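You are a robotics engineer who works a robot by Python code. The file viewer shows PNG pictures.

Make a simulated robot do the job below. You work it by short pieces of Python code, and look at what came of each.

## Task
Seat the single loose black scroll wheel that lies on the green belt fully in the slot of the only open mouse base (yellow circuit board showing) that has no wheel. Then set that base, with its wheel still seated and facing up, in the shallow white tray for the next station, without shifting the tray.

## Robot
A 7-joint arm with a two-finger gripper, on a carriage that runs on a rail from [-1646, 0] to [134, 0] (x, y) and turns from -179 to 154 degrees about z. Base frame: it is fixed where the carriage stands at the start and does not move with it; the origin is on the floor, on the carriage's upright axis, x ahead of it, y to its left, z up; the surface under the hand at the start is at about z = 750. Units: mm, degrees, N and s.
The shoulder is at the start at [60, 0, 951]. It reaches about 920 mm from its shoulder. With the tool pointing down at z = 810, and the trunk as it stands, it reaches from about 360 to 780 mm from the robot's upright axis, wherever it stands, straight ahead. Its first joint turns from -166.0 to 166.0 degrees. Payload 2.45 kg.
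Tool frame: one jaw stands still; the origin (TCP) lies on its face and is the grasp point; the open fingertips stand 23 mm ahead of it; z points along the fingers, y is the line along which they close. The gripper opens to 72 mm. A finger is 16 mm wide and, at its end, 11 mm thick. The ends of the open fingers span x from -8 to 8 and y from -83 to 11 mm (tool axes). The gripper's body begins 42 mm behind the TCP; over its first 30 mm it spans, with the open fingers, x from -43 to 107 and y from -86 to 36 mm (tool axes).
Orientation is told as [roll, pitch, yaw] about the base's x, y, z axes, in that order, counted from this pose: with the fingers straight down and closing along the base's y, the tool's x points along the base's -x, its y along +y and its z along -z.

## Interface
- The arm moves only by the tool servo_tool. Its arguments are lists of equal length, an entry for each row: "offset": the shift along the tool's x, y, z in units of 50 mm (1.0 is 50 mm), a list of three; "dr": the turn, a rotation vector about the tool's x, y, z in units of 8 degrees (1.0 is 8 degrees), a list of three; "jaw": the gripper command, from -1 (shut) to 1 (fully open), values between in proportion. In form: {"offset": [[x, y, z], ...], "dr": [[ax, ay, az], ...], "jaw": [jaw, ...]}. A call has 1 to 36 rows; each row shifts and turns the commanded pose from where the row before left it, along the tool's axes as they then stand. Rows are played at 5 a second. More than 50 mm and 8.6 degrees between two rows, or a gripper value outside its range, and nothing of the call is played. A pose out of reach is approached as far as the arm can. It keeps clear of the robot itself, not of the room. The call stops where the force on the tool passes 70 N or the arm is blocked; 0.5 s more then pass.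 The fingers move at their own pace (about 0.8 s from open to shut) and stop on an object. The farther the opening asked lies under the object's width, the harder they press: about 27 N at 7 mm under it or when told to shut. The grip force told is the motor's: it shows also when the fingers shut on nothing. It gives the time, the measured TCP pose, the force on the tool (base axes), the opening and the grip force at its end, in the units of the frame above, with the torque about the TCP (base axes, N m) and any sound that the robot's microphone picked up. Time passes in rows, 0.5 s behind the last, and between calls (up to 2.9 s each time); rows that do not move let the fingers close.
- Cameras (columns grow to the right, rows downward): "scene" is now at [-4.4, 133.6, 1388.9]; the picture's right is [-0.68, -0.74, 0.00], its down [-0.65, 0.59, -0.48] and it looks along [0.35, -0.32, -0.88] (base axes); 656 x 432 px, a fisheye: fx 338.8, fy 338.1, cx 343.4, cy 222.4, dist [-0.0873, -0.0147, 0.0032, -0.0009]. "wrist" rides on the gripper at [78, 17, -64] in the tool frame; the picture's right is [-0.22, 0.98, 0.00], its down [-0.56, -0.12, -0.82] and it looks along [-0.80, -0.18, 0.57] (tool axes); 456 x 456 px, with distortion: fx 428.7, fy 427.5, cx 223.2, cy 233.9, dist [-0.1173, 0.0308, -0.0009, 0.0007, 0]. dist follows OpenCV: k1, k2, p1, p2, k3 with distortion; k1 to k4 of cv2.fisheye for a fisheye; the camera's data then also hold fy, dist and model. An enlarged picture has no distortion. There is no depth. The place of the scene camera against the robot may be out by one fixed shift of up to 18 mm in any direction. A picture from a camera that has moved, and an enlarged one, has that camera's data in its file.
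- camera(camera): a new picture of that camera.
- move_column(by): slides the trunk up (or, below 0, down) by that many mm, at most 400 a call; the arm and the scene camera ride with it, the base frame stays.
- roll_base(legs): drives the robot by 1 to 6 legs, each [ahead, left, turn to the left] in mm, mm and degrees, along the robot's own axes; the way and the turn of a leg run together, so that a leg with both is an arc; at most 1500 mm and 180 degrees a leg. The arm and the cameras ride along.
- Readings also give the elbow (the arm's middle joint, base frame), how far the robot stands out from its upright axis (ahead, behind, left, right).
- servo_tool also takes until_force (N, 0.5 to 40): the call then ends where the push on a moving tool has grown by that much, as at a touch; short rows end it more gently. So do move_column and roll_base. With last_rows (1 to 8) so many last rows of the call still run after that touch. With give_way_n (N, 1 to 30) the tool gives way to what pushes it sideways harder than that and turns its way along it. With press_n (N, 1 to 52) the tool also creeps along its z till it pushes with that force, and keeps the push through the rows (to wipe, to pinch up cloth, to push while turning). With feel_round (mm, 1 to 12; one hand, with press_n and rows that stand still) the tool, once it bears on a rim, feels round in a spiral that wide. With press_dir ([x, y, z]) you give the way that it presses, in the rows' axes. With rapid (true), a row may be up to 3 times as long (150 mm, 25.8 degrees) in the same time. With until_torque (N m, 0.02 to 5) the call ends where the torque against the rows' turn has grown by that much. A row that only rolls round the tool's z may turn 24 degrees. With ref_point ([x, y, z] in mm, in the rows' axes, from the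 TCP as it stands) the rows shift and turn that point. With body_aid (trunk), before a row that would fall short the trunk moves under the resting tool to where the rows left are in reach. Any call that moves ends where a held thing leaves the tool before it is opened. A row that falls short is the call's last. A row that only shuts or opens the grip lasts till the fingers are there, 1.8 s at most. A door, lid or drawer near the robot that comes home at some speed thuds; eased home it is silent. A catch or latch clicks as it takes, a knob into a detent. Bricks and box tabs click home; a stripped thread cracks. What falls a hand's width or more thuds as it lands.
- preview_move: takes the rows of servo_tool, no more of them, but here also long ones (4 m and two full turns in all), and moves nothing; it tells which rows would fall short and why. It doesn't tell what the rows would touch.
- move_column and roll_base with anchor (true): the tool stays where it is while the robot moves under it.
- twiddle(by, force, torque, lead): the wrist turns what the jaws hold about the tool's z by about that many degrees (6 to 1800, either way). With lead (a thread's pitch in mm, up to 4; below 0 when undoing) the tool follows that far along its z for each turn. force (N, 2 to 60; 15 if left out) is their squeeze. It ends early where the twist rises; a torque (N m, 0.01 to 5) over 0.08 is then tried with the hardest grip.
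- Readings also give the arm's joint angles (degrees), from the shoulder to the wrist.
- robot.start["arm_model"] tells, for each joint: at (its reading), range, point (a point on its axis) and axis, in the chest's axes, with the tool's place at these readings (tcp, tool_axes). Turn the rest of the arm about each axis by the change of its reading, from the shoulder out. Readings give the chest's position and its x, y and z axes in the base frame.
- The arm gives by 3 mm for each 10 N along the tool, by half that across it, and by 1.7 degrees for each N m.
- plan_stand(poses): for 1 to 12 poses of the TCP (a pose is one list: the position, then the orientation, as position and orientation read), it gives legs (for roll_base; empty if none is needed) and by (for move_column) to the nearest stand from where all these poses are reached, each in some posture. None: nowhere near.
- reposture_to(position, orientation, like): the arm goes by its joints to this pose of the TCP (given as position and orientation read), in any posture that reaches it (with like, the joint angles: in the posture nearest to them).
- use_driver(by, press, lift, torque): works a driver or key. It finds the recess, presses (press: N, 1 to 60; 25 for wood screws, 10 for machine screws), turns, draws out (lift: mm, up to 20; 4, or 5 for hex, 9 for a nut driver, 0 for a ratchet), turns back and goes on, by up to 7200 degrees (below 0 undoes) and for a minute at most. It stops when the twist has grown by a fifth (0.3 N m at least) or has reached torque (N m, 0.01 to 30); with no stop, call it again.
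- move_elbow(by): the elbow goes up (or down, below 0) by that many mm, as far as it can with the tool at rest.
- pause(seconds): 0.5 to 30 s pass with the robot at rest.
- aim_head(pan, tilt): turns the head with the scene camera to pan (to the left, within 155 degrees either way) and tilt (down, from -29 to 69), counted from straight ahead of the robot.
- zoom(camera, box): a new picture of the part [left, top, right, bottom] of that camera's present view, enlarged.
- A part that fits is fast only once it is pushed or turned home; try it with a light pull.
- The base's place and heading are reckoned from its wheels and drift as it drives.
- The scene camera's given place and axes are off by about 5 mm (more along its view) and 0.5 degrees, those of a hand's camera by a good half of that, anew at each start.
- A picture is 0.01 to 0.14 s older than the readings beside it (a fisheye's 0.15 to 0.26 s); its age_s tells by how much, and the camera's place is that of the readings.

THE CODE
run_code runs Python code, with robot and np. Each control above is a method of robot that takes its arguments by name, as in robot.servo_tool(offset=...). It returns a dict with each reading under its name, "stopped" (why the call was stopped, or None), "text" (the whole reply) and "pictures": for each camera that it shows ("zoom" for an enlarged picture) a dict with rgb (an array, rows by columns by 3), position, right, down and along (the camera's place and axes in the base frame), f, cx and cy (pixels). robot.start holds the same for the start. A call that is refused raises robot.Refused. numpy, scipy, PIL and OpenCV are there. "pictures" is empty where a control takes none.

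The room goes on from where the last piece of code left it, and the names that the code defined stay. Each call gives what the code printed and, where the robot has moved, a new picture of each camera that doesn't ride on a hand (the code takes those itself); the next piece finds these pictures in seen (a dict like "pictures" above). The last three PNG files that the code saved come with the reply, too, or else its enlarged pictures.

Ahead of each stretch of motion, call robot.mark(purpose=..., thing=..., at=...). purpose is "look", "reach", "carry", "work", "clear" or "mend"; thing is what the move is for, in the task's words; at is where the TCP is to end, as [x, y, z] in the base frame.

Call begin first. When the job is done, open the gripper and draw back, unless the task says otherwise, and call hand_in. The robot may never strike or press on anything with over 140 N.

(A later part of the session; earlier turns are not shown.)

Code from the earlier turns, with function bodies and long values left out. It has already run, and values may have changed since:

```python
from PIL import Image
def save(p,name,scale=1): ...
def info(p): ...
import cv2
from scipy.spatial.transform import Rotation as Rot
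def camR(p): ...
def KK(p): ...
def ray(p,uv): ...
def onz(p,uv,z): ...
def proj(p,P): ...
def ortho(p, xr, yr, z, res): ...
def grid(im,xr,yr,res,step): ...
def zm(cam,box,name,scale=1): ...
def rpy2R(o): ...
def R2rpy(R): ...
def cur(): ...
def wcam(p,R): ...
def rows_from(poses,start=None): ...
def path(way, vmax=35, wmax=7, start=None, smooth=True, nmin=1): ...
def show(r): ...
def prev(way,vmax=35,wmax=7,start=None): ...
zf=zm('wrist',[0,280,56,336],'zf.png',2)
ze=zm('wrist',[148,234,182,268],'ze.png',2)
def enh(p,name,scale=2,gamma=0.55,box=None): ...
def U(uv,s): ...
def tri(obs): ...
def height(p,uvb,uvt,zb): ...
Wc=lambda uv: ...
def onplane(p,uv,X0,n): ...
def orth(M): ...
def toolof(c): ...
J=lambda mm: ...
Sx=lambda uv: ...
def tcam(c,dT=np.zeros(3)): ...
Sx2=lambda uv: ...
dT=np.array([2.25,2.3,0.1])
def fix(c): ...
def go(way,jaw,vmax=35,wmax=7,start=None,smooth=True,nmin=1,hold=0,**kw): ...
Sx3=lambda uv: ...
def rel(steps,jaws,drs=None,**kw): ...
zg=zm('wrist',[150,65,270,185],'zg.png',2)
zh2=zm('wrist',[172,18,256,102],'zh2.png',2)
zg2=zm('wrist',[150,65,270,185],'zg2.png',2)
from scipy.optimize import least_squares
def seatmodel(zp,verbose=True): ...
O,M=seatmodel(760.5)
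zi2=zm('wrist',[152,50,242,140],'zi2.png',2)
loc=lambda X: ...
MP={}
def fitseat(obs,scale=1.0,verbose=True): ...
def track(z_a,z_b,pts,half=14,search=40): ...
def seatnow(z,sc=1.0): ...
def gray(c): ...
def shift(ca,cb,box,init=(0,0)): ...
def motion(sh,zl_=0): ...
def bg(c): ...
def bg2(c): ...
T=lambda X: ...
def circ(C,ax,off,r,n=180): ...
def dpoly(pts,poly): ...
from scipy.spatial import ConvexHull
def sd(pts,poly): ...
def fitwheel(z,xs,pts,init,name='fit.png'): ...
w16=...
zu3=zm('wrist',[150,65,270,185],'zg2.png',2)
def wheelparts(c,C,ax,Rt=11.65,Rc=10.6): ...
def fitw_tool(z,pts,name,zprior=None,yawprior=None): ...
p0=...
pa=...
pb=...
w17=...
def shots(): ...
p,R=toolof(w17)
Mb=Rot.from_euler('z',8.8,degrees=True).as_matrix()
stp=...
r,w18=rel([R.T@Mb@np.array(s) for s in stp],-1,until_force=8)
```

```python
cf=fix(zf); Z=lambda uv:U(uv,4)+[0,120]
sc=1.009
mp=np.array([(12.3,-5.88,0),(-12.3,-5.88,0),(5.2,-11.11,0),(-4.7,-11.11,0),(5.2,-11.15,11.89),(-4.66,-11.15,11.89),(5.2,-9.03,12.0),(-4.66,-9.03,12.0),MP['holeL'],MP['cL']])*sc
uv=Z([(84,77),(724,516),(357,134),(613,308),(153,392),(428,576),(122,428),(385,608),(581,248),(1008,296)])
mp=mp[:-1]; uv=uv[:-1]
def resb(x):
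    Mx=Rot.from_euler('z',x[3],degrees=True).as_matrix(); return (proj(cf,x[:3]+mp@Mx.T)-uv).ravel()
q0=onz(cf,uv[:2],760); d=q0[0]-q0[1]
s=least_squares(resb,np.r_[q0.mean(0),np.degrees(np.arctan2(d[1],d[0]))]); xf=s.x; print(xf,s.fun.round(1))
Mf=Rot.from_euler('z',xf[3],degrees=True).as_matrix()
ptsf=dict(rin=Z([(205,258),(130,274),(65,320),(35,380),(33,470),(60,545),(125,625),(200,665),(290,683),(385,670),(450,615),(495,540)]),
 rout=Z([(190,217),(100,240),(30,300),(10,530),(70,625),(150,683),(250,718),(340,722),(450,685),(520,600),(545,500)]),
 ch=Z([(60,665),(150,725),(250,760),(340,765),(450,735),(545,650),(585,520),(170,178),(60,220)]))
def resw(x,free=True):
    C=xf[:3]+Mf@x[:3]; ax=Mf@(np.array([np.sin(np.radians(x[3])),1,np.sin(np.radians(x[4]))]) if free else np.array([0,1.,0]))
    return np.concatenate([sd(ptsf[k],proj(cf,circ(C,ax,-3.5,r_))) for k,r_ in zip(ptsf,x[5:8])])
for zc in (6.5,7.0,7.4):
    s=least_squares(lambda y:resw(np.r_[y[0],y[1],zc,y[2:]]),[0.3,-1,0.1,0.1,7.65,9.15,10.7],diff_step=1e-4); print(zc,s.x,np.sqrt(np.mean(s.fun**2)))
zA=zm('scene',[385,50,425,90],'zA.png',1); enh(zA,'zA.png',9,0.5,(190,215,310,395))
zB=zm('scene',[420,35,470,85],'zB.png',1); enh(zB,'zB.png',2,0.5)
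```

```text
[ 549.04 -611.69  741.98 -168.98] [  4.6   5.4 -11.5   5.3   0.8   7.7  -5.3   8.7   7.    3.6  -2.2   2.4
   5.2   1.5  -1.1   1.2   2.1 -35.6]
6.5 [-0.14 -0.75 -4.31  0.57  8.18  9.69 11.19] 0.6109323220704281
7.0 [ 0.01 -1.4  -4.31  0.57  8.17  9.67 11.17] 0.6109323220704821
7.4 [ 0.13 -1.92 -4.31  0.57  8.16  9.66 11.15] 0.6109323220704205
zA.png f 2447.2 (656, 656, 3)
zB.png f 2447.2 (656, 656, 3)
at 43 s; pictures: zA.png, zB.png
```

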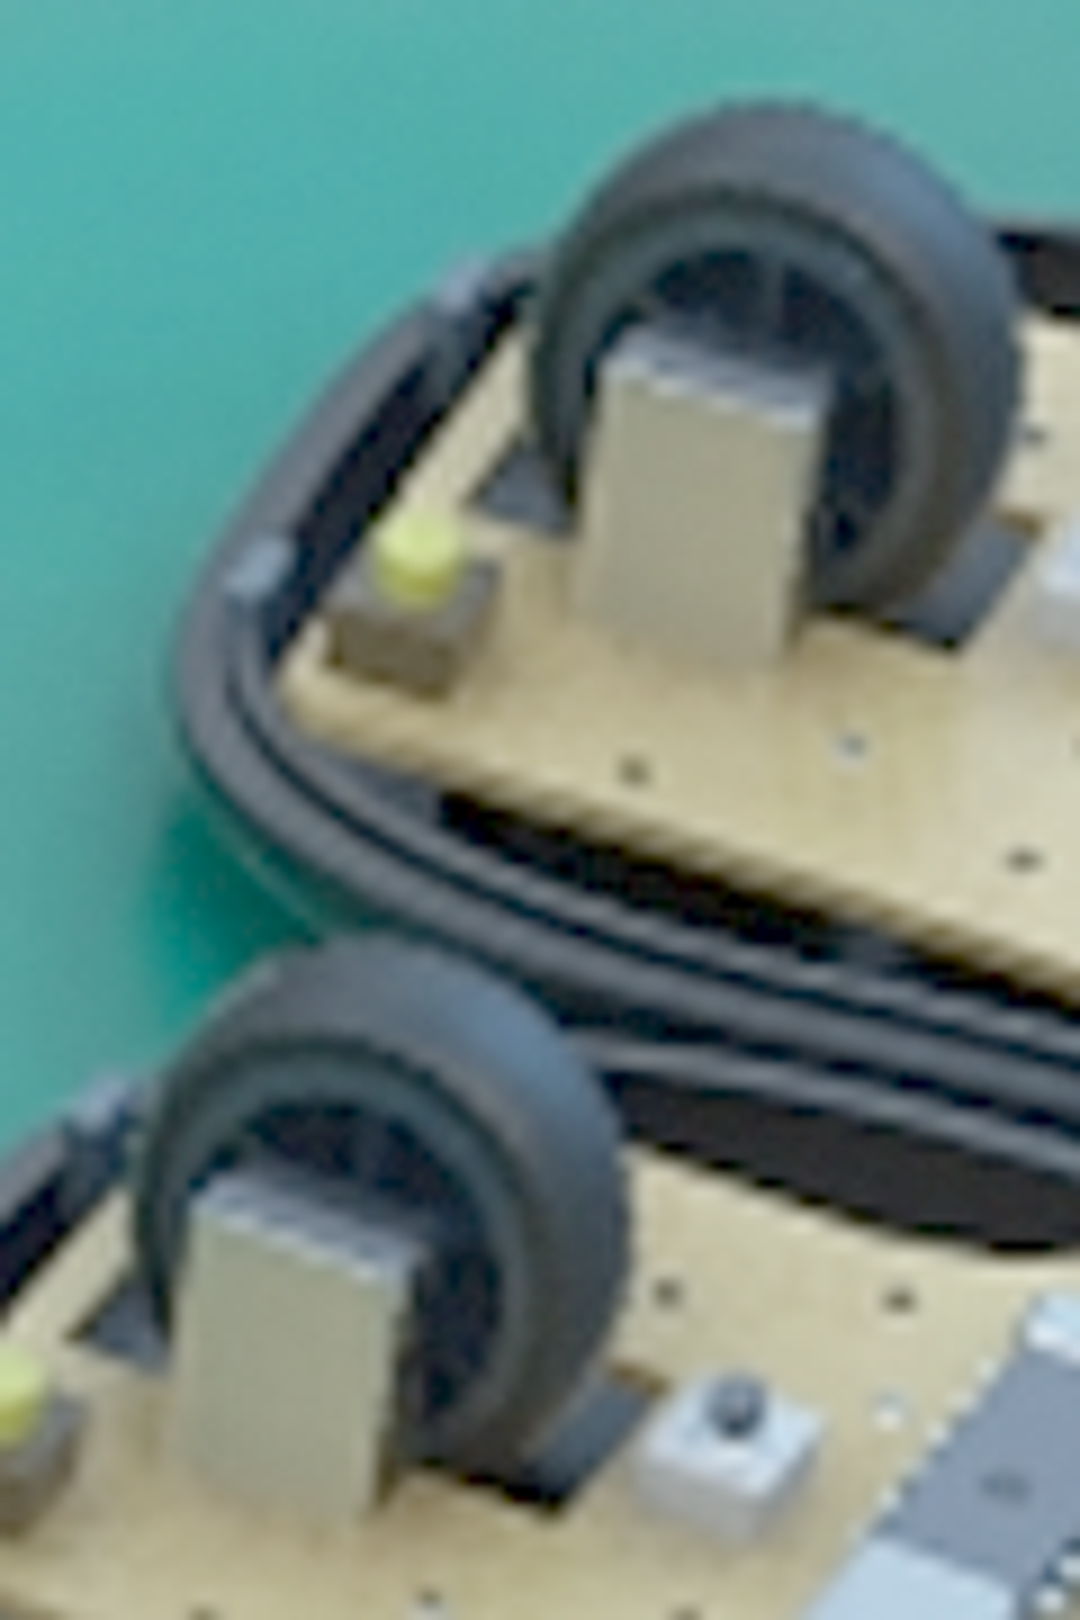

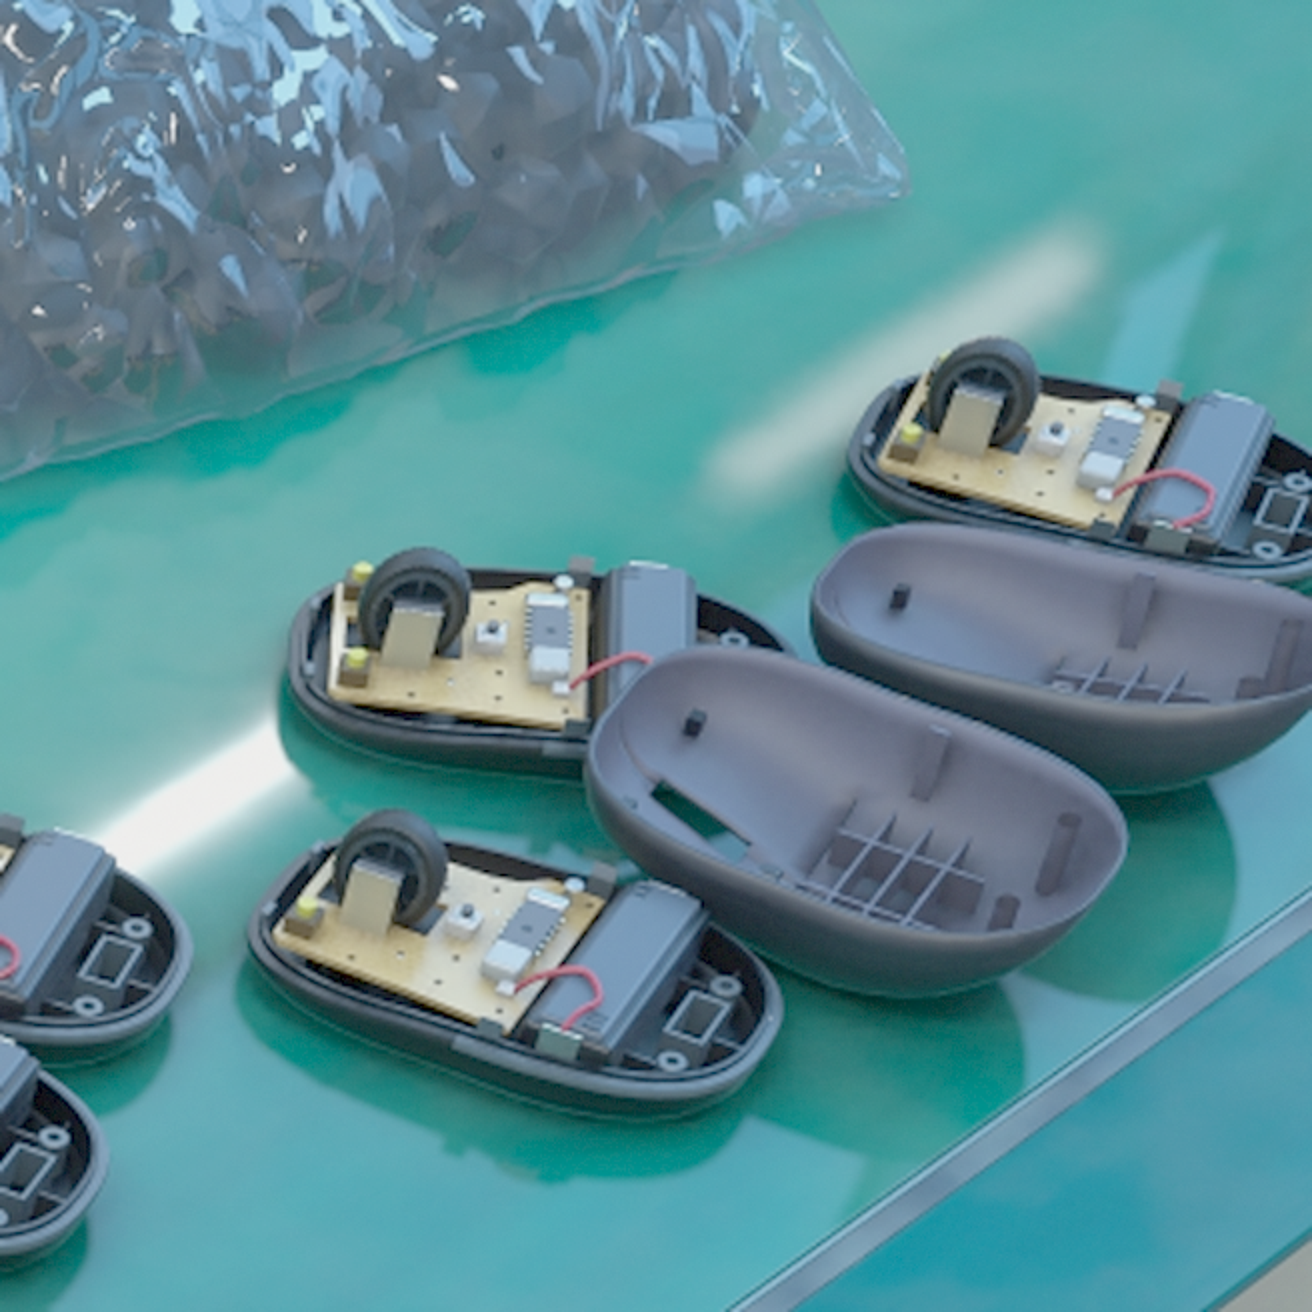

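```python
mp=mp[:8]; uv=uv[:8]
s=least_squares(resb,np.r_[q0.mean(0),np.degrees(np.arctan2(d[1],d[0]))]); xf=s.x; print(xf,s.fun.round(1))
s=least_squares(lambda y:resb(np.r_[y[0],y[1],760.5,y[2]]),xf[[0,1,3]]); xf=np.r_[s.x[:2],760.5,s.x[2]]; print(xf,s.fun.round(1))
Mf=Rot.from_euler('z',xf[3],degrees=True).as_matrix(); Lf=lambda X:(X-xf[:3])@Mf
print(Lf(onz(cf,uv[:4],760.5))); print(Lf(onplane(cf,uv[4:6],xf[:3]+Mf@[0,-11.2,0],Mf[:,1])))
print('cheek inner top',Lf(onz(cf,Z([(95,455),(183,520),(252,555),(340,622)]),772.5)))
for zc in (6.5,7.0,7.4):
    s=least_squares(lambda y:resw(np.r_[y[0],y[1],zc,y[2:]]),[0.3,-1,0.1,0.1,7.65,9.15,10.7],diff_step=1e-4); print(zc,s.x,np.sqrt(np.mean(s.fun**2)))
print((xf[:3]-cf['position'])@Mf)
# hub centre of the target base, from the first close view
c=fix(zh2); print('hub',(onplane(c,U([(289,680),(272,590)],2),O+M@[0,-6.25,0],M[:,1])-O)@M*1.009)
c=fix(ze); Pq=onz(c,U([(258,281),(437,503)],2),760.3); uu=(Pq[1]-Pq[0]); uu/=np.linalg.norm(uu); Mq=np.stack([uu,[-uu[1],uu[0],0],[0,0,1]],1)
for off in (0,0.25): print(off,((onplane(c,U([(301,530),(268,452),(335,608),(219,390),(395,612),(238,580),(298,652),(251,547),(310,610)],2),Pq[0]+Mq[:,1]*off,Mq[:,1])-Pq.mean(0))@Mq).round(2).tolist())
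```

```text
[ 538.63 -587.46  761.54 -164.61] [-1.8 -0.   0.1  1.4 -1.4 -0.2 -0.1  1.5  1.6 -0.2 -0.1 -0.7  0.2 -1.
  1.4 -0.7]
[ 539.19 -588.7   760.5  -164.54] [-1.5  0.3 -0.2  1.2 -1.4  0.  -0.3  1.5  1.7 -0.2 -0.1 -0.9  0.4 -1.
  1.4 -0.9]
[[ 12.29  -6.24   0.  ]
 [-12.32  -6.24   0.  ]
 [  5.11 -11.46   0.  ]
 [ -4.64 -11.57   0.  ]]
[[  5.36 -11.2   12.06]
 [ -4.82 -11.2   11.99]]
cheek inner top [[ 5.05 -7.04 12.  ]
 [ 1.65 -6.81 12.  ]
 [-0.64 -7.28 12.  ]
 [-4.12 -6.96 12.  ]]
6.5 [ 0.1  -0.33  0.15  0.57  7.68  9.09 10.5 ] 0.6109323220704983
7.0 [ 0.2  -0.99  0.15  0.57  7.67  9.07 10.48] 0.6109323220704156
7.4 [ 0.28 -1.52  0.15  0.57  7.65  9.06 10.47] 0.6109323220704752
[ -56.03  375.8  -289.04]
hub [[ 0.23 -6.31  7.6 ]
 [-1.91 -6.31  6.13]]
0 [[0.03, -0.0, 7.36], [-2.23, 0.0, 5.97], [2.34, -0.0, 8.7], [-4.88, 0.0, 5.9], [4.69, -0.0, 6.11], [-1.66, 0.0, 12.02], [1.51, 0.0, 11.98], [-1.61, -0.0, 10.24], [1.42, -0.0, 9.9]]
0.25 [[-0.17, 0.25, 7.76], [-2.43, 0.25, 6.37], [2.13, 0.25, 9.1], [-5.07, 0.25, 6.31], [4.48, 0.25, 6.51], [-1.86, 0.25, 12.41], [1.31, 0.25, 12.37], [-1.81, 0.25, 10.64], [1.21, 0.25, 10.3]]
at 43 s; pictures: none, as the robot has not moved
```

```python
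p,R=toolof(w18); Mb=Rot.from_euler('z',9.7,degrees=True).as_matrix()
robot.mark(purpose="work",thing="scroll wheel: press its stub home into the encoder",at=(p+Mb@[0,-1.6,0]).tolist())
stp=[(0,0,-1.0),(0,-0.1,-1.3),(0,-0.3,-1.1),(0,-0.6,-0.5),(0,-0.7,0),(0,-0.7,0),(0,-0.6,0),(0,-0.5,0),(0,-0.3,0),(0,0,0),(0,0,0),(0,0,0)]
r,w19=rel([R.T@Mb@np.array(s) for s in stp],-1,until_force=20)
zy=shots()
```

```text
12 rows; t: 45.7 | position: [541.4, -402.9, 796.8] | orientation: [-4.0, -0.1, 8.6] | ft_force: [-1.9, 8.9, 13.9] | mean force: [-2.56, 8.78, 14.16] | torque: [0.19, 0.1, 0.02] | finger_gap: 6.6 | grip_force: 27.1 | joint angles: [36.2, 53.9, -5.4, 77.0, -11.8, 53.9, -63.9] | elbow: [339.5, -213.6, 1158.2] | joints allow a turn about the tool's z of: [320.0, -130.0]
tool [ 543.03 -403.72  796.29] [-4.21 -0.11  8.66]
zn.png f 1099.4 (456, 456, 3)
zn2.png f 2090.2 (456, 456, 3)
zg2.png f 1578.9 (456, 456, 3)
{'holeL': (41, 12), 'cL': (36, 11), 'cR': (42, 21), 'sL': (35, 16), 'sR': (35, 19), 'f0o': (39, 22)}
scale 1.009 pose [ 541.94 -408.16  759.87    9.7 ] seat in tool [ 1.51 -2.05 29.23] rms px 0.47
wheel shift {'tip': (3, 5), 'rim': (0, 0)}
at 46 s; pictures: scene, zn.png, zn2.png, zg2.png
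```

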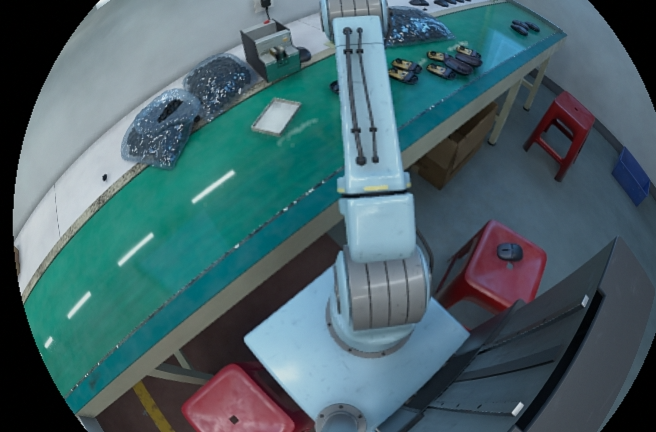

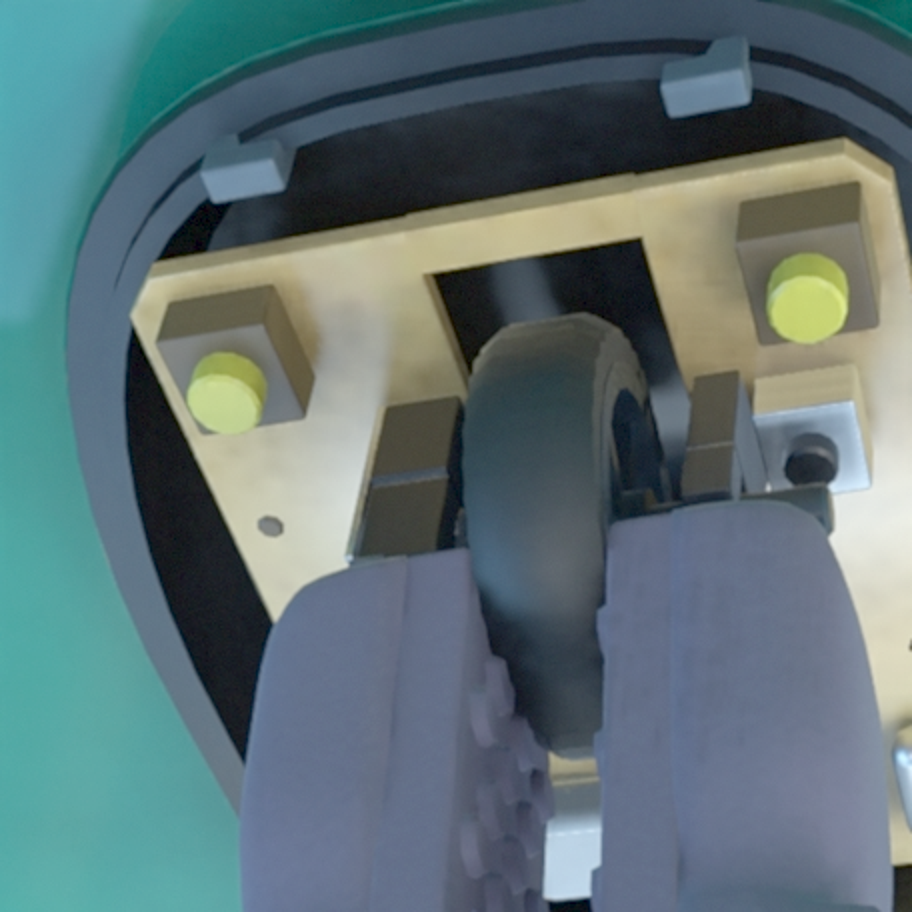

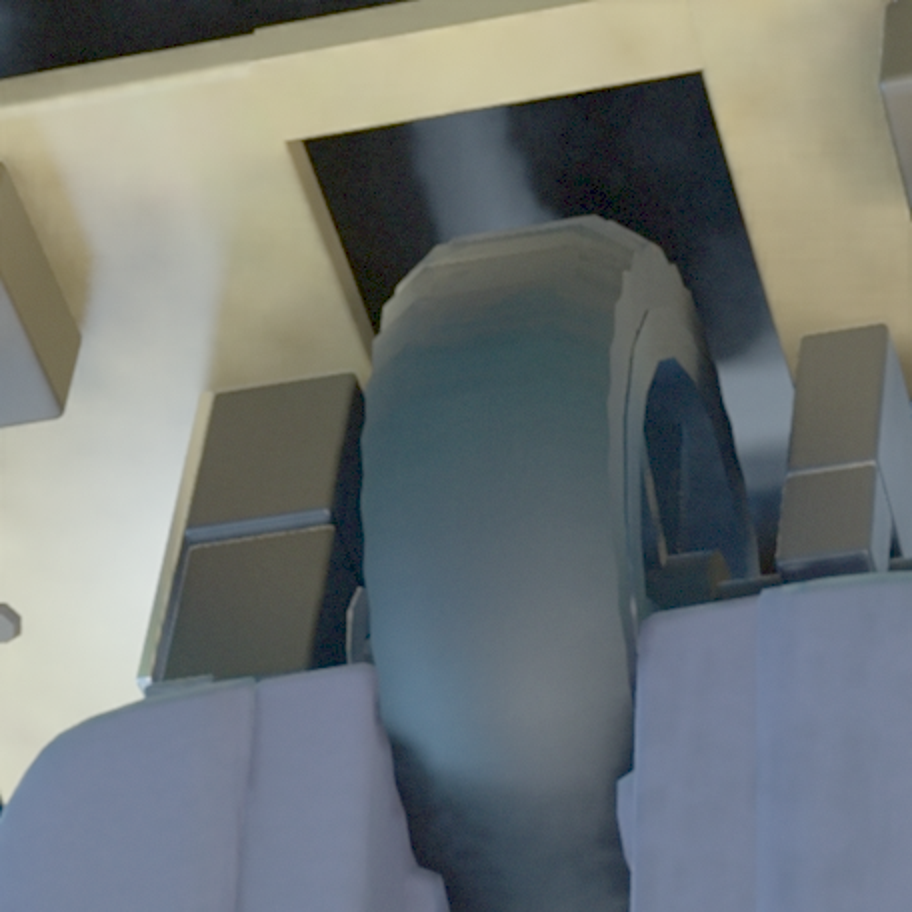

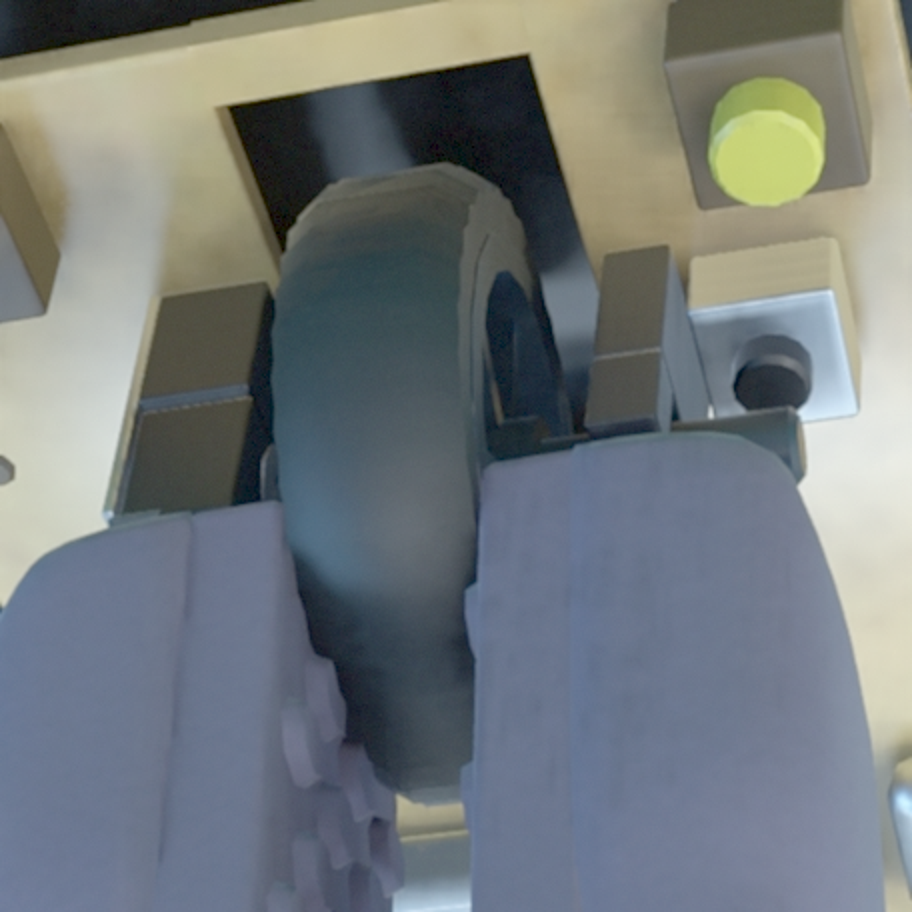

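```python
print({k:shift(w18,w19,b).round(2).tolist() for k,b in dict(screw=(385,425,430,455),lampR=(392,95,425,140)).items()})
p,R=toolof(w19)
robot.mark(purpose="work",thing="scroll wheel: ease off and stand the hand upright to squeeze it home",at=(p+Mb@[0,-2.1,0.6]).tolist())
stp=[(0,0.5,0.6),(0,0.6,1.1),(0,0.4,1.1),(0,0.2,0.7),(0,0,0.3),(0,0,0),(0,0,0),(0,0,0)]
r,w20=rel([R.T@Mb@np.array(s) for s in stp],-1,drs=[(-0.3,0,0),(-0.8,0,0),(-1.1,0,0),(-1.1,0,0),(-0.8,0,0),(-0.4,0,0),(0,0,0),(0,0,0)],ref_point=[1.2,-8.6,29.7])
zz=shots()
```

```text
{'screw': [2.34, -0.36], 'lampR': [-0.25, -0.76]}
8 rows; t: 47.4 | position: [541.3, -408.0, 797.4] | orientation: [0.0, 0.0, 8.7] | ft_force: [-0.6, -0.6, 2.3] | mean force: [0.23, -0.06, 2.76] | torque: [0.0, 0.01, 0.01] | finger_gap: 6.6 | grip_force: 26.4 | joint angles: [38.3, 55.3, -3.7, 73.5, -12.2, 60.2, -67.7] | elbow: [337.4, -221.4, 1150.0] | joints allow a turn about the tool's z of: [320.0, -130.0]
tool [ 541.35 -408.27  795.93] [ 0.03 -0.03  8.82]
zn.png f 1099.4 (456, 456, 3)
zn2.png f 2090.2 (456, 456, 3)
zg2.png f 1578.9 (456, 456, 3)
{'holeL': (13, 39), 'cL': (4, 42), 'cR': (10, 17), 'sL': (5, 32), 'sR': (6, 26), 'f0o': (13, 24)}
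scale 1.009 pose [ 540.2  -411.57  759.53    9.9 ] seat in tool [ 1.35 -3.07 28.98] rms px 0.43
wheel shift {'tip': (-5, -5), 'rim': (-8, 1)}
at 47 s; pictures: scene, zn.png, zn2.png, zg2.png
```

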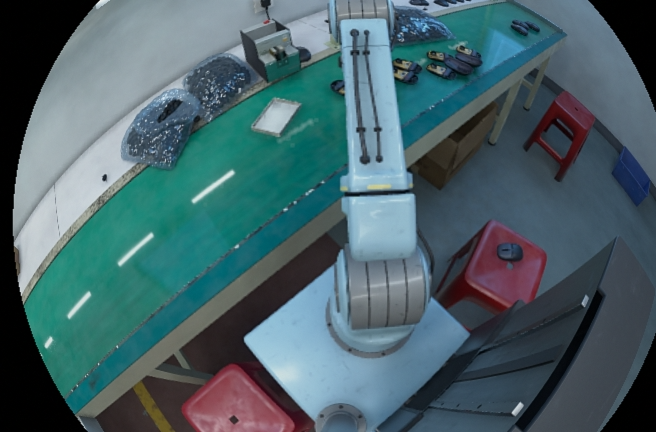

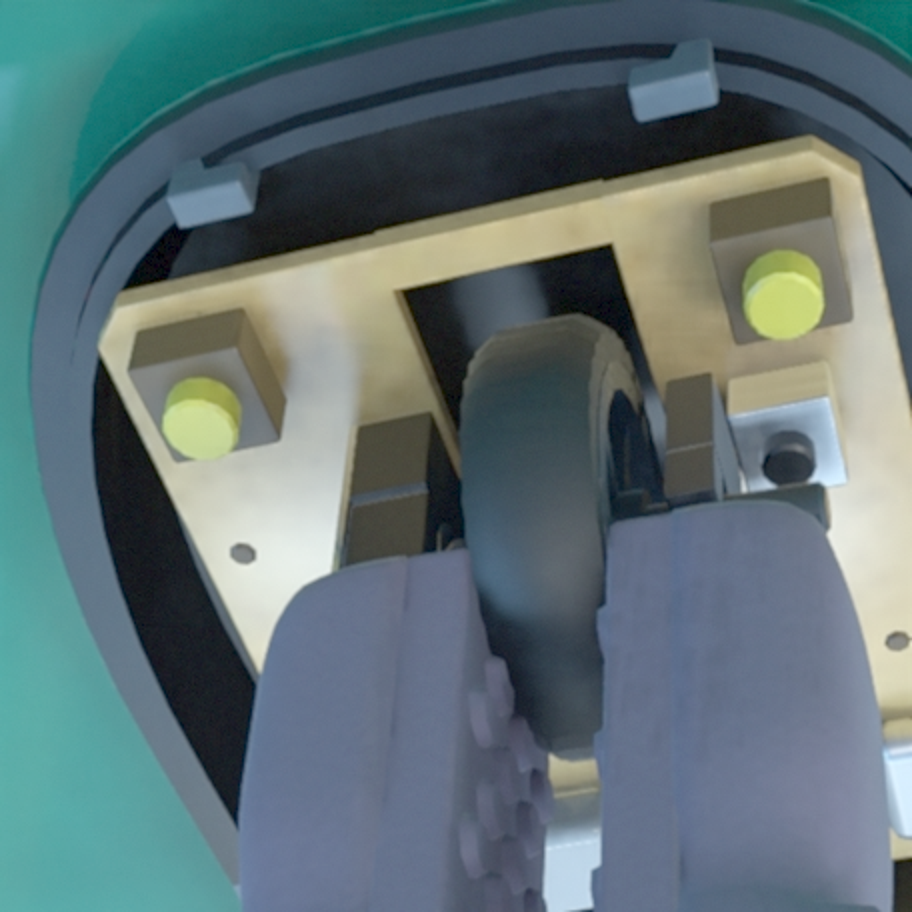

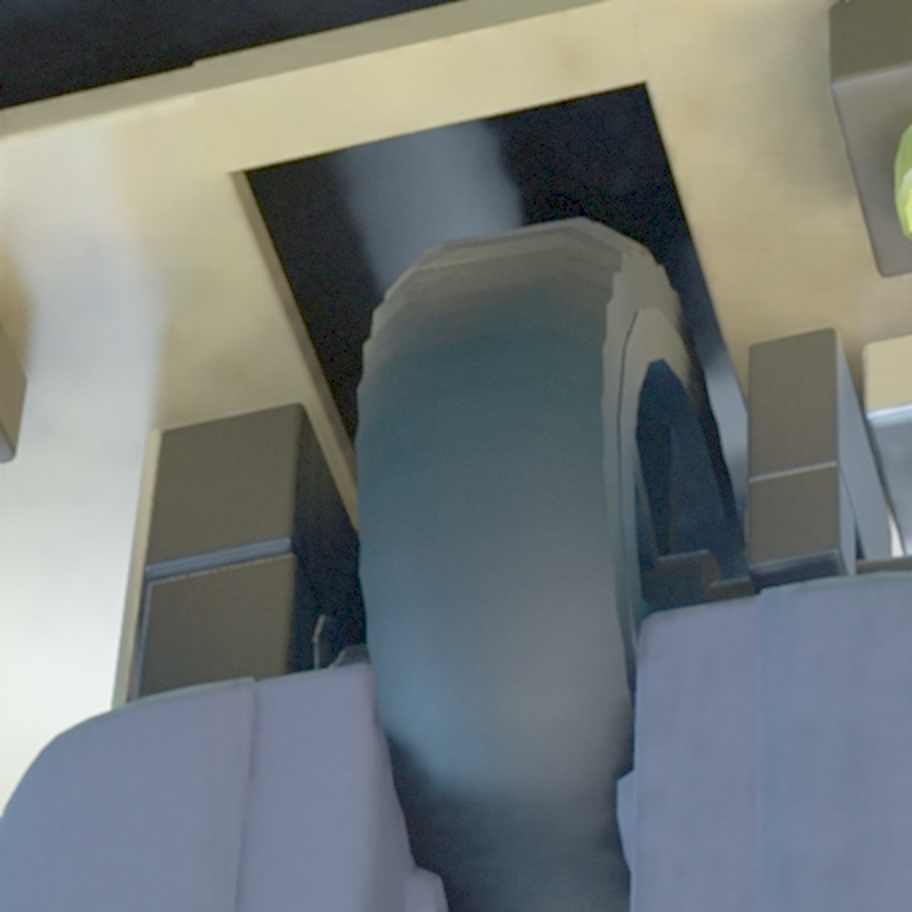

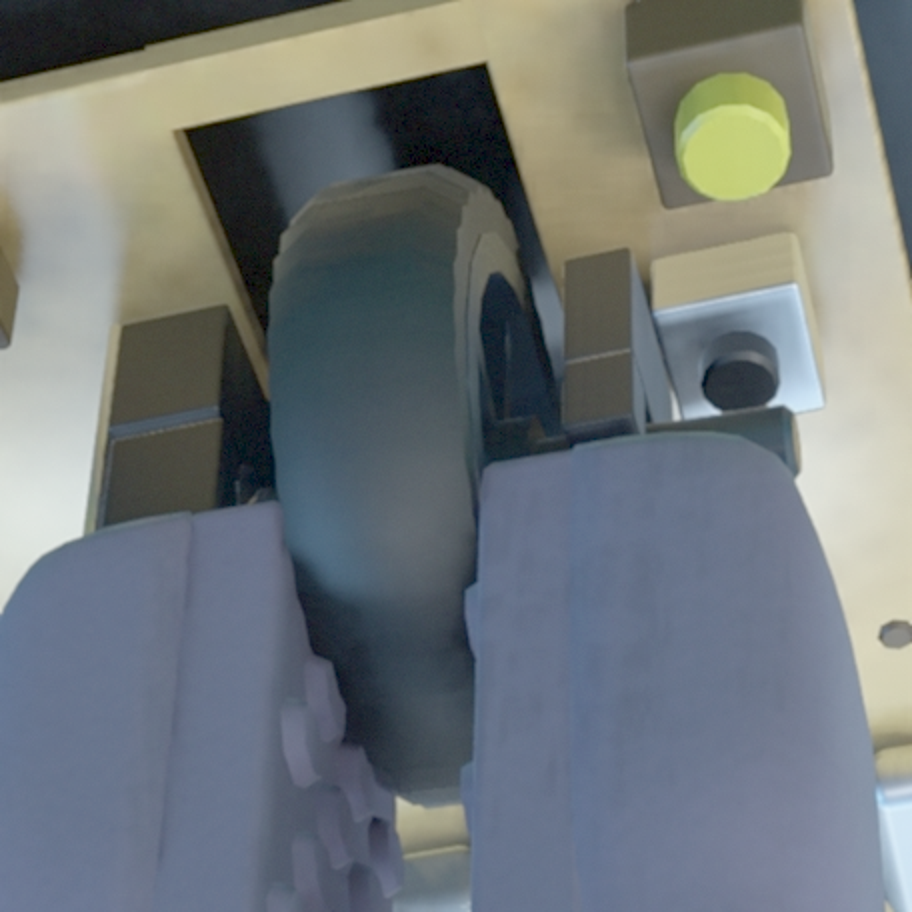

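```python
def crop(z,c,h,name,g=1.0,S=900):
    a_=z['rgb'][int(c[1]/2-h):int(c[1]/2+h),int(c[0]/2-h):int(c[0]/2+h)].astype(float).mean(2)
    a_=cv2.resize(a_,(S,S),interpolation=cv2.INTER_CUBIC); return a_
def st(a_,lo,hi,name): Image.fromarray((np.clip((a_-lo)/(hi-lo),0,1)*255).astype(np.uint8)).save(name)
A1=crop(ze,(301,530),50,''); print(A1[400:500,400:500].min(),A1[400:500,400:500].max()); st(A1,50,170,'h1.png')
A2=crop(zi2,(288,693),52,''); print(A2[400:500,400:500].min(),A2[400:500,400:500].max()); st(A2,10,90,'h2.png')
A3=crop(zh2,(288,670),50,''); print(A3[400:500,420:480].min(),A3[400:500,420:480].max()); st(A3,40,170,'h3.png')
```

```text
77.33333333333333 184.00617277622223
27.633270625651097 51.75319249379599
98.21891262821298 142.03772618663373
at 47 s; pictures: h1.png, h2.png, h3.png
```

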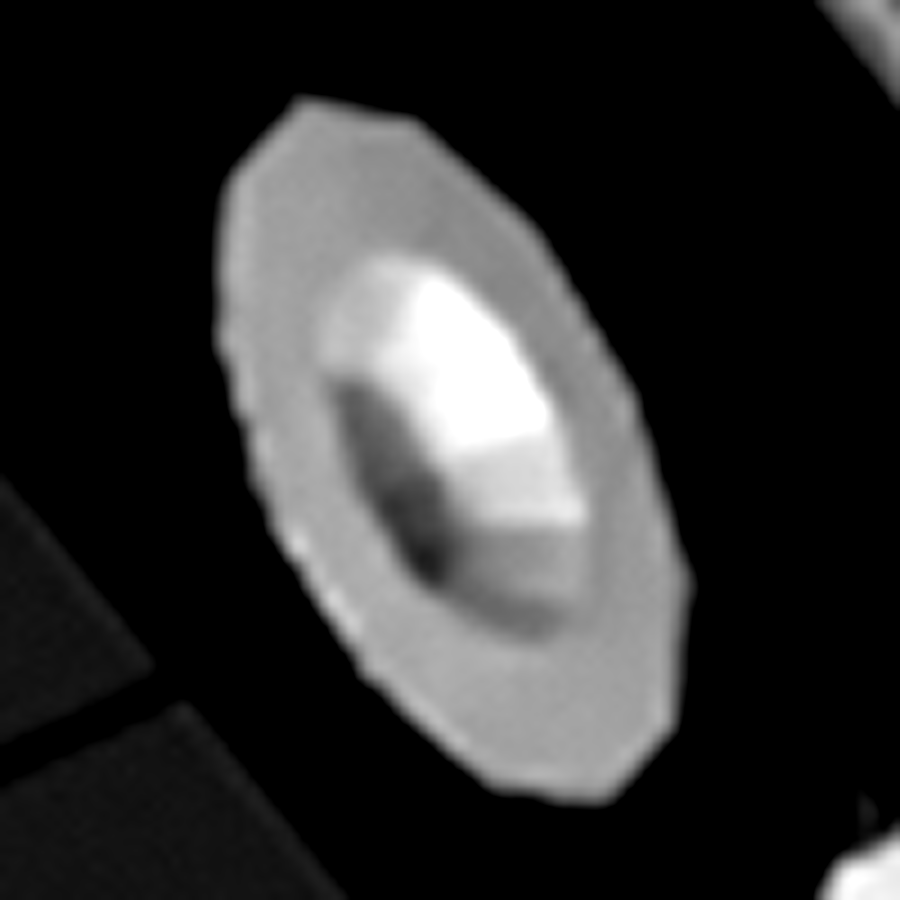

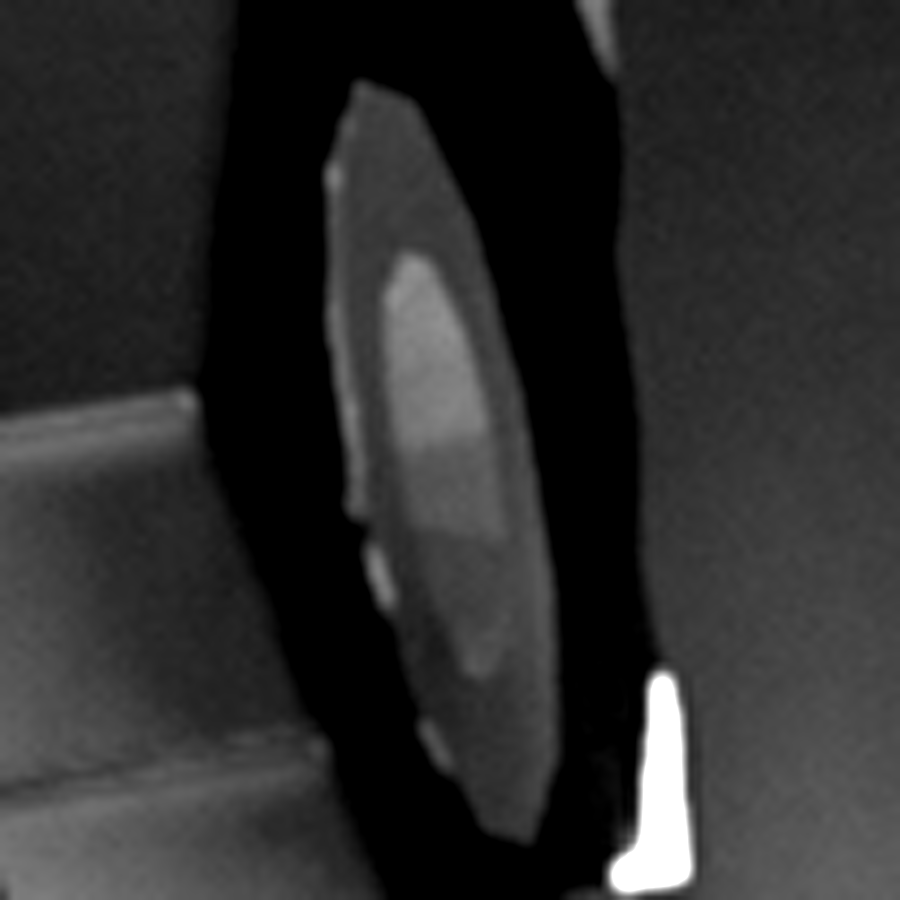

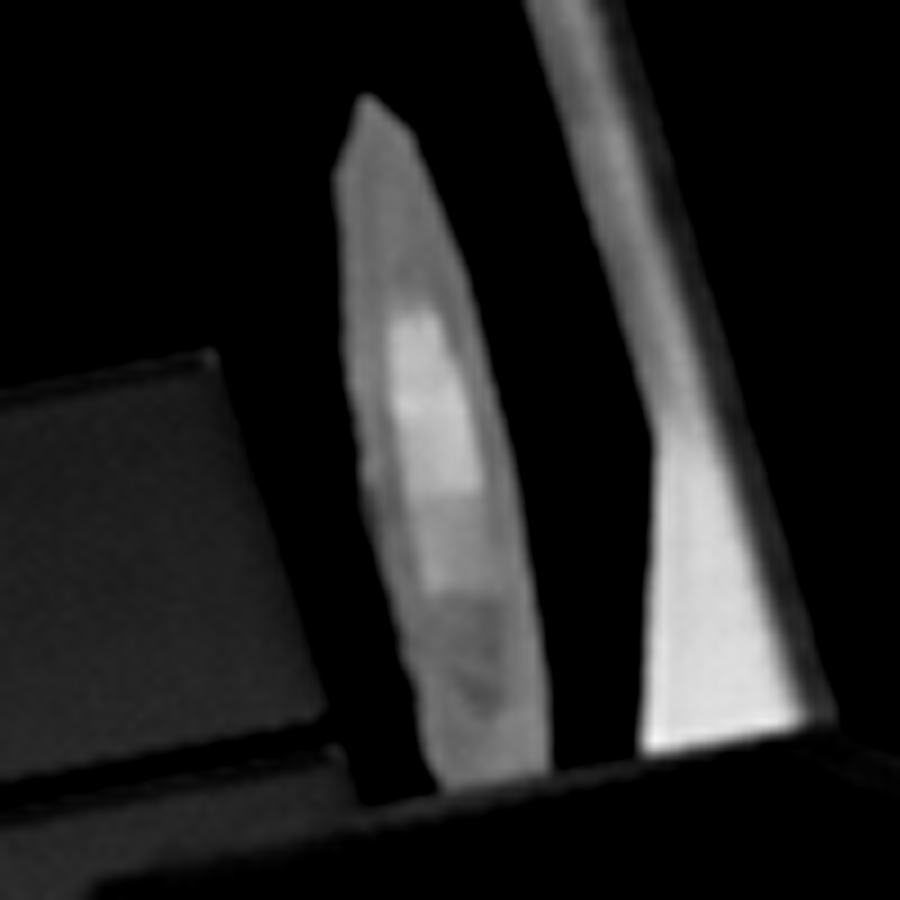

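```python
p,R=toolof(w20); Mb=Rot.from_euler('z',9.9,degrees=True).as_matrix()
robot.mark(purpose="work",thing="scroll wheel: centre its stub in the encoder's mouth",at=(p+Mb@[0,0.2,0.2]).tolist())
stp=[(0,-0.1,0.3),(0,-0.3,0.3),(0,-0.4,0.1),(0,-0.4,0),(0,-0.5,0),(0,-0.5,0),(0,-0.3,0),(0,0,0),(0,0,0)]
r,w21=rel([R.T@Mb@np.array(s) for s in stp],-1,drs=[(0.5,0,-0.2),(0.8,0,-0.3),(0.7,0,-0.3),(0.3,0,-0.2)]+[(0,0,0)]*5,ref_point=[1.0,5.5,30.2])
zz=shots()
```

```text
9 rows; t: 49.3 | position: [541.4, -408.9, 796.6] | orientation: [-2.1, 0.0, 9.7] | ft_force: [0.4, 0.1, -1.2] | mean force: [-0.45, -0.36, -0.42] | torque: [0.02, -0.01, 0.0] | finger_gap: 6.6 | grip_force: 26.8 | joint angles: [37.6, 54.6, -4.3, 74.9, -12.4, 57.1, -66.8] | elbow: [338.6, -219.4, 1157.3] | joints allow a turn about the tool's z of: [330.0, -130.0]
tool [ 541.14 -410.71  797.73] [-2.24  0.07  9.74]
zn.png f 1099.4 (456, 456, 3)
zn2.png f 2090.2 (456, 456, 3)
zg2.png f 1578.9 (456, 456, 3)
{'holeL': (31, 26), 'cL': (22, 28), 'cR': (23, 15), 'sL': (20, 24), 'sR': (19, 20), 'f0o': (26, 20)}
scale 1.009 pose [ 540.17 -414.67  761.     11.43] seat in tool [ 1.29 -2.55 29.44] rms px 0.47
wheel shift {'tip': (-4, -3), 'rim': (-9, 1)}
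at 49 s; pictures: scene, zn.png, zn2.png, zg2.png
```

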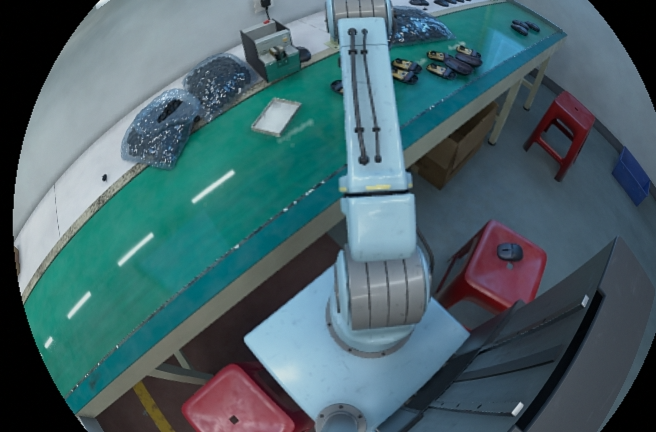

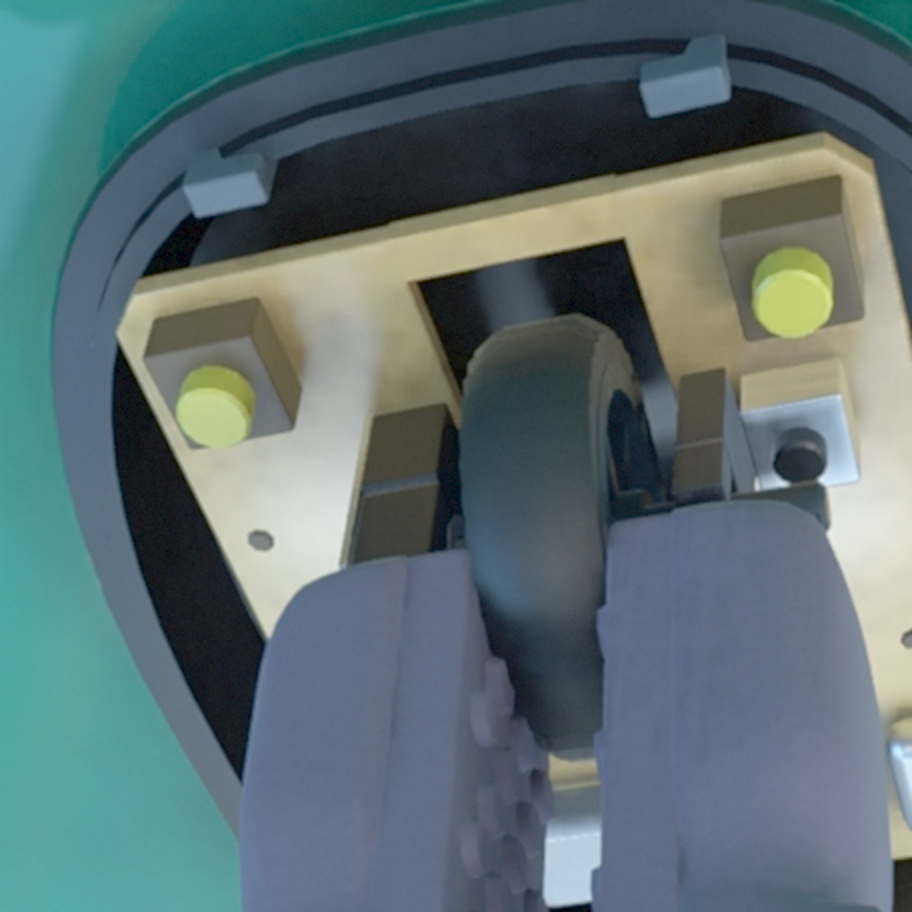

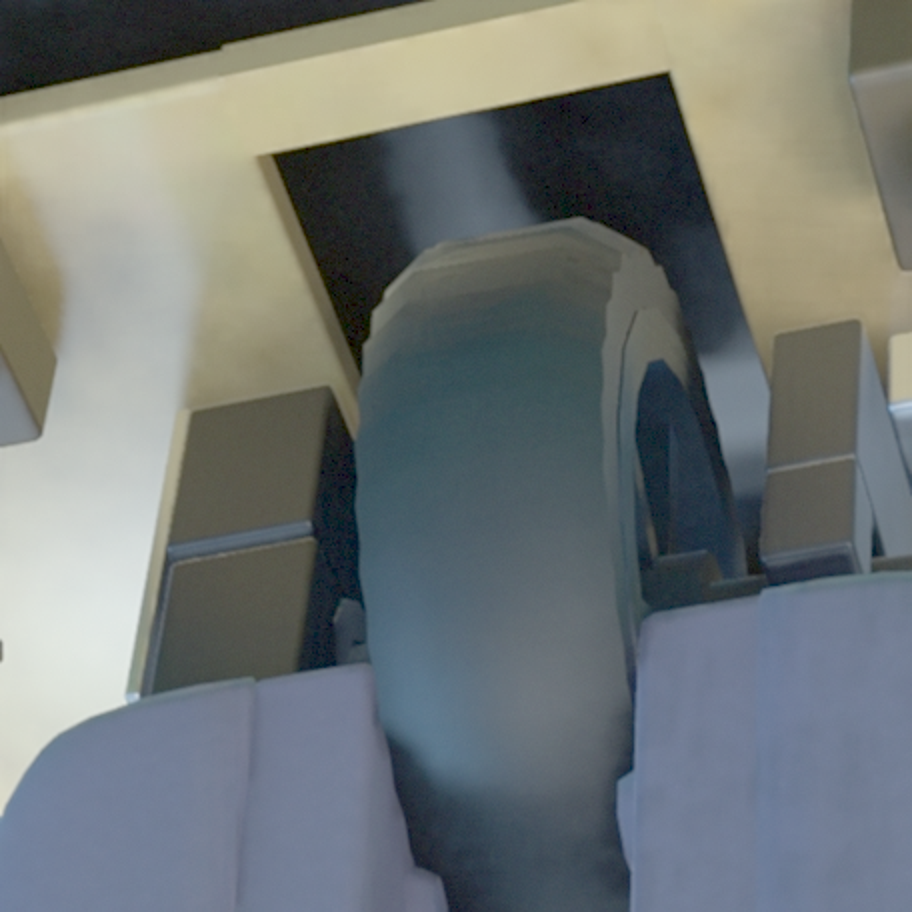

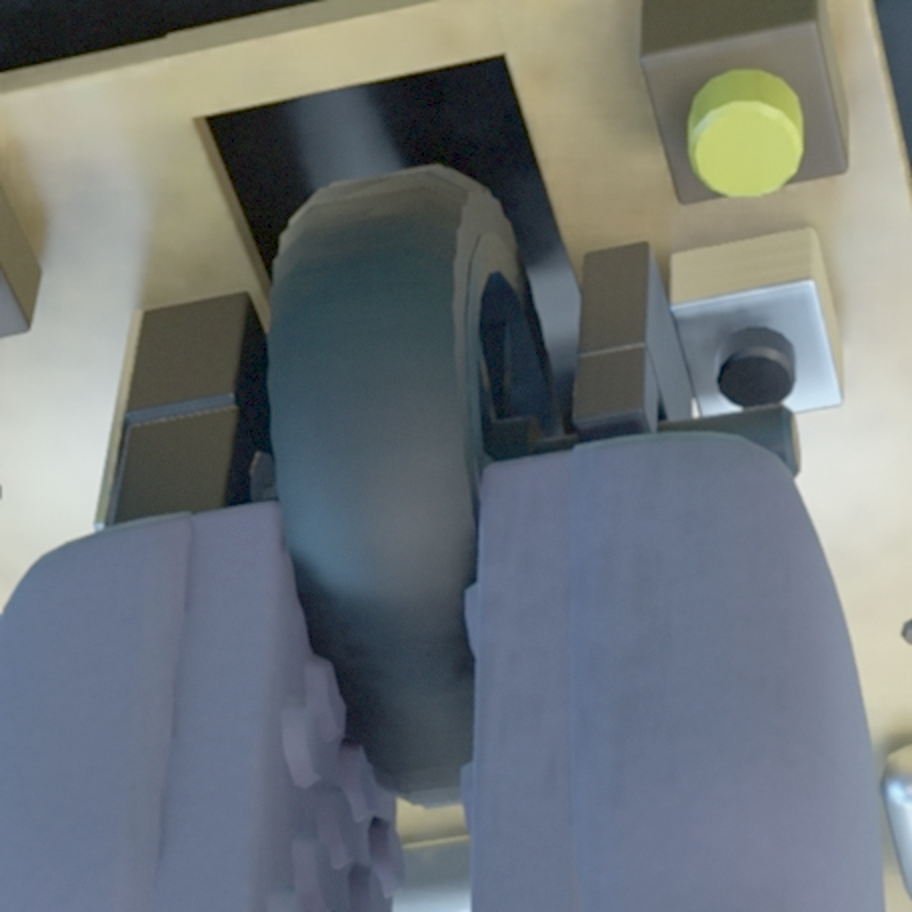

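```python
p,R=toolof(w21)
robot.mark(purpose="work",thing="scroll wheel: squeeze it home against the encoder",at=(p+R@[0,-0.2,3.9]).tolist())
r,w22=rel([(0,-0.05,0.1),(0,0,0.3),(0,-0.05,0.9),(0,-0.05,1.2),(0,-0.05,1.1),(0,0,0.7),(0,0,0),(0,0,0)],[J(15)]+[J(21)]*7,until_force=4)
za1=zm('wrist',[100,30,270,200],'zn.png',2); enh(za1,'zn.png',2,0.55)
za2=zm('wrist',[125,75,245,195],'zn2.png',2); enh(za2,'zn2.png',2,0.45)
seatnow(za1,1.009)
```

```text
8 rows; t: 51.5 | position: [542.7, -411.3, 793.5] | orientation: [-2.1, 0.0, 9.7] | ft_force: [0.5, -0.8, 2.3] | mean force: [-0.59, 0.61, 2.45] | torque: [0.02, 0.0, -0.02] | finger_gap: 20.8 | grip_force: 0.0 | joint angles: [37.7, 55.1, -4.3, 74.5, -12.4, 57.1, -66.8] | elbow: [342.7, -217.8, 1149.0] | joints allow a turn about the tool's z of: [320.0, -130.0]
tool [ 542.45 -411.08  793.45] [-2.33  0.07  9.76]
zn.png f 1099.4 (456, 456, 3)
zn2.png f 1580.0 (456, 456, 3)
{'holeL': (4, 63), 'cL': (-16, 65), 'cR': (-8, 36), 'sL': (-15, 55), 'sR': (-15, 48), 'f0o': (-1, 46)}
scale 1.009 pose [ 540.72 -416.28  760.16   12.79] seat in tool [ 2.25 -3.74 26.05] rms px 0.63
at 52 s; pictures: scene, zn.png, zn2.png
```

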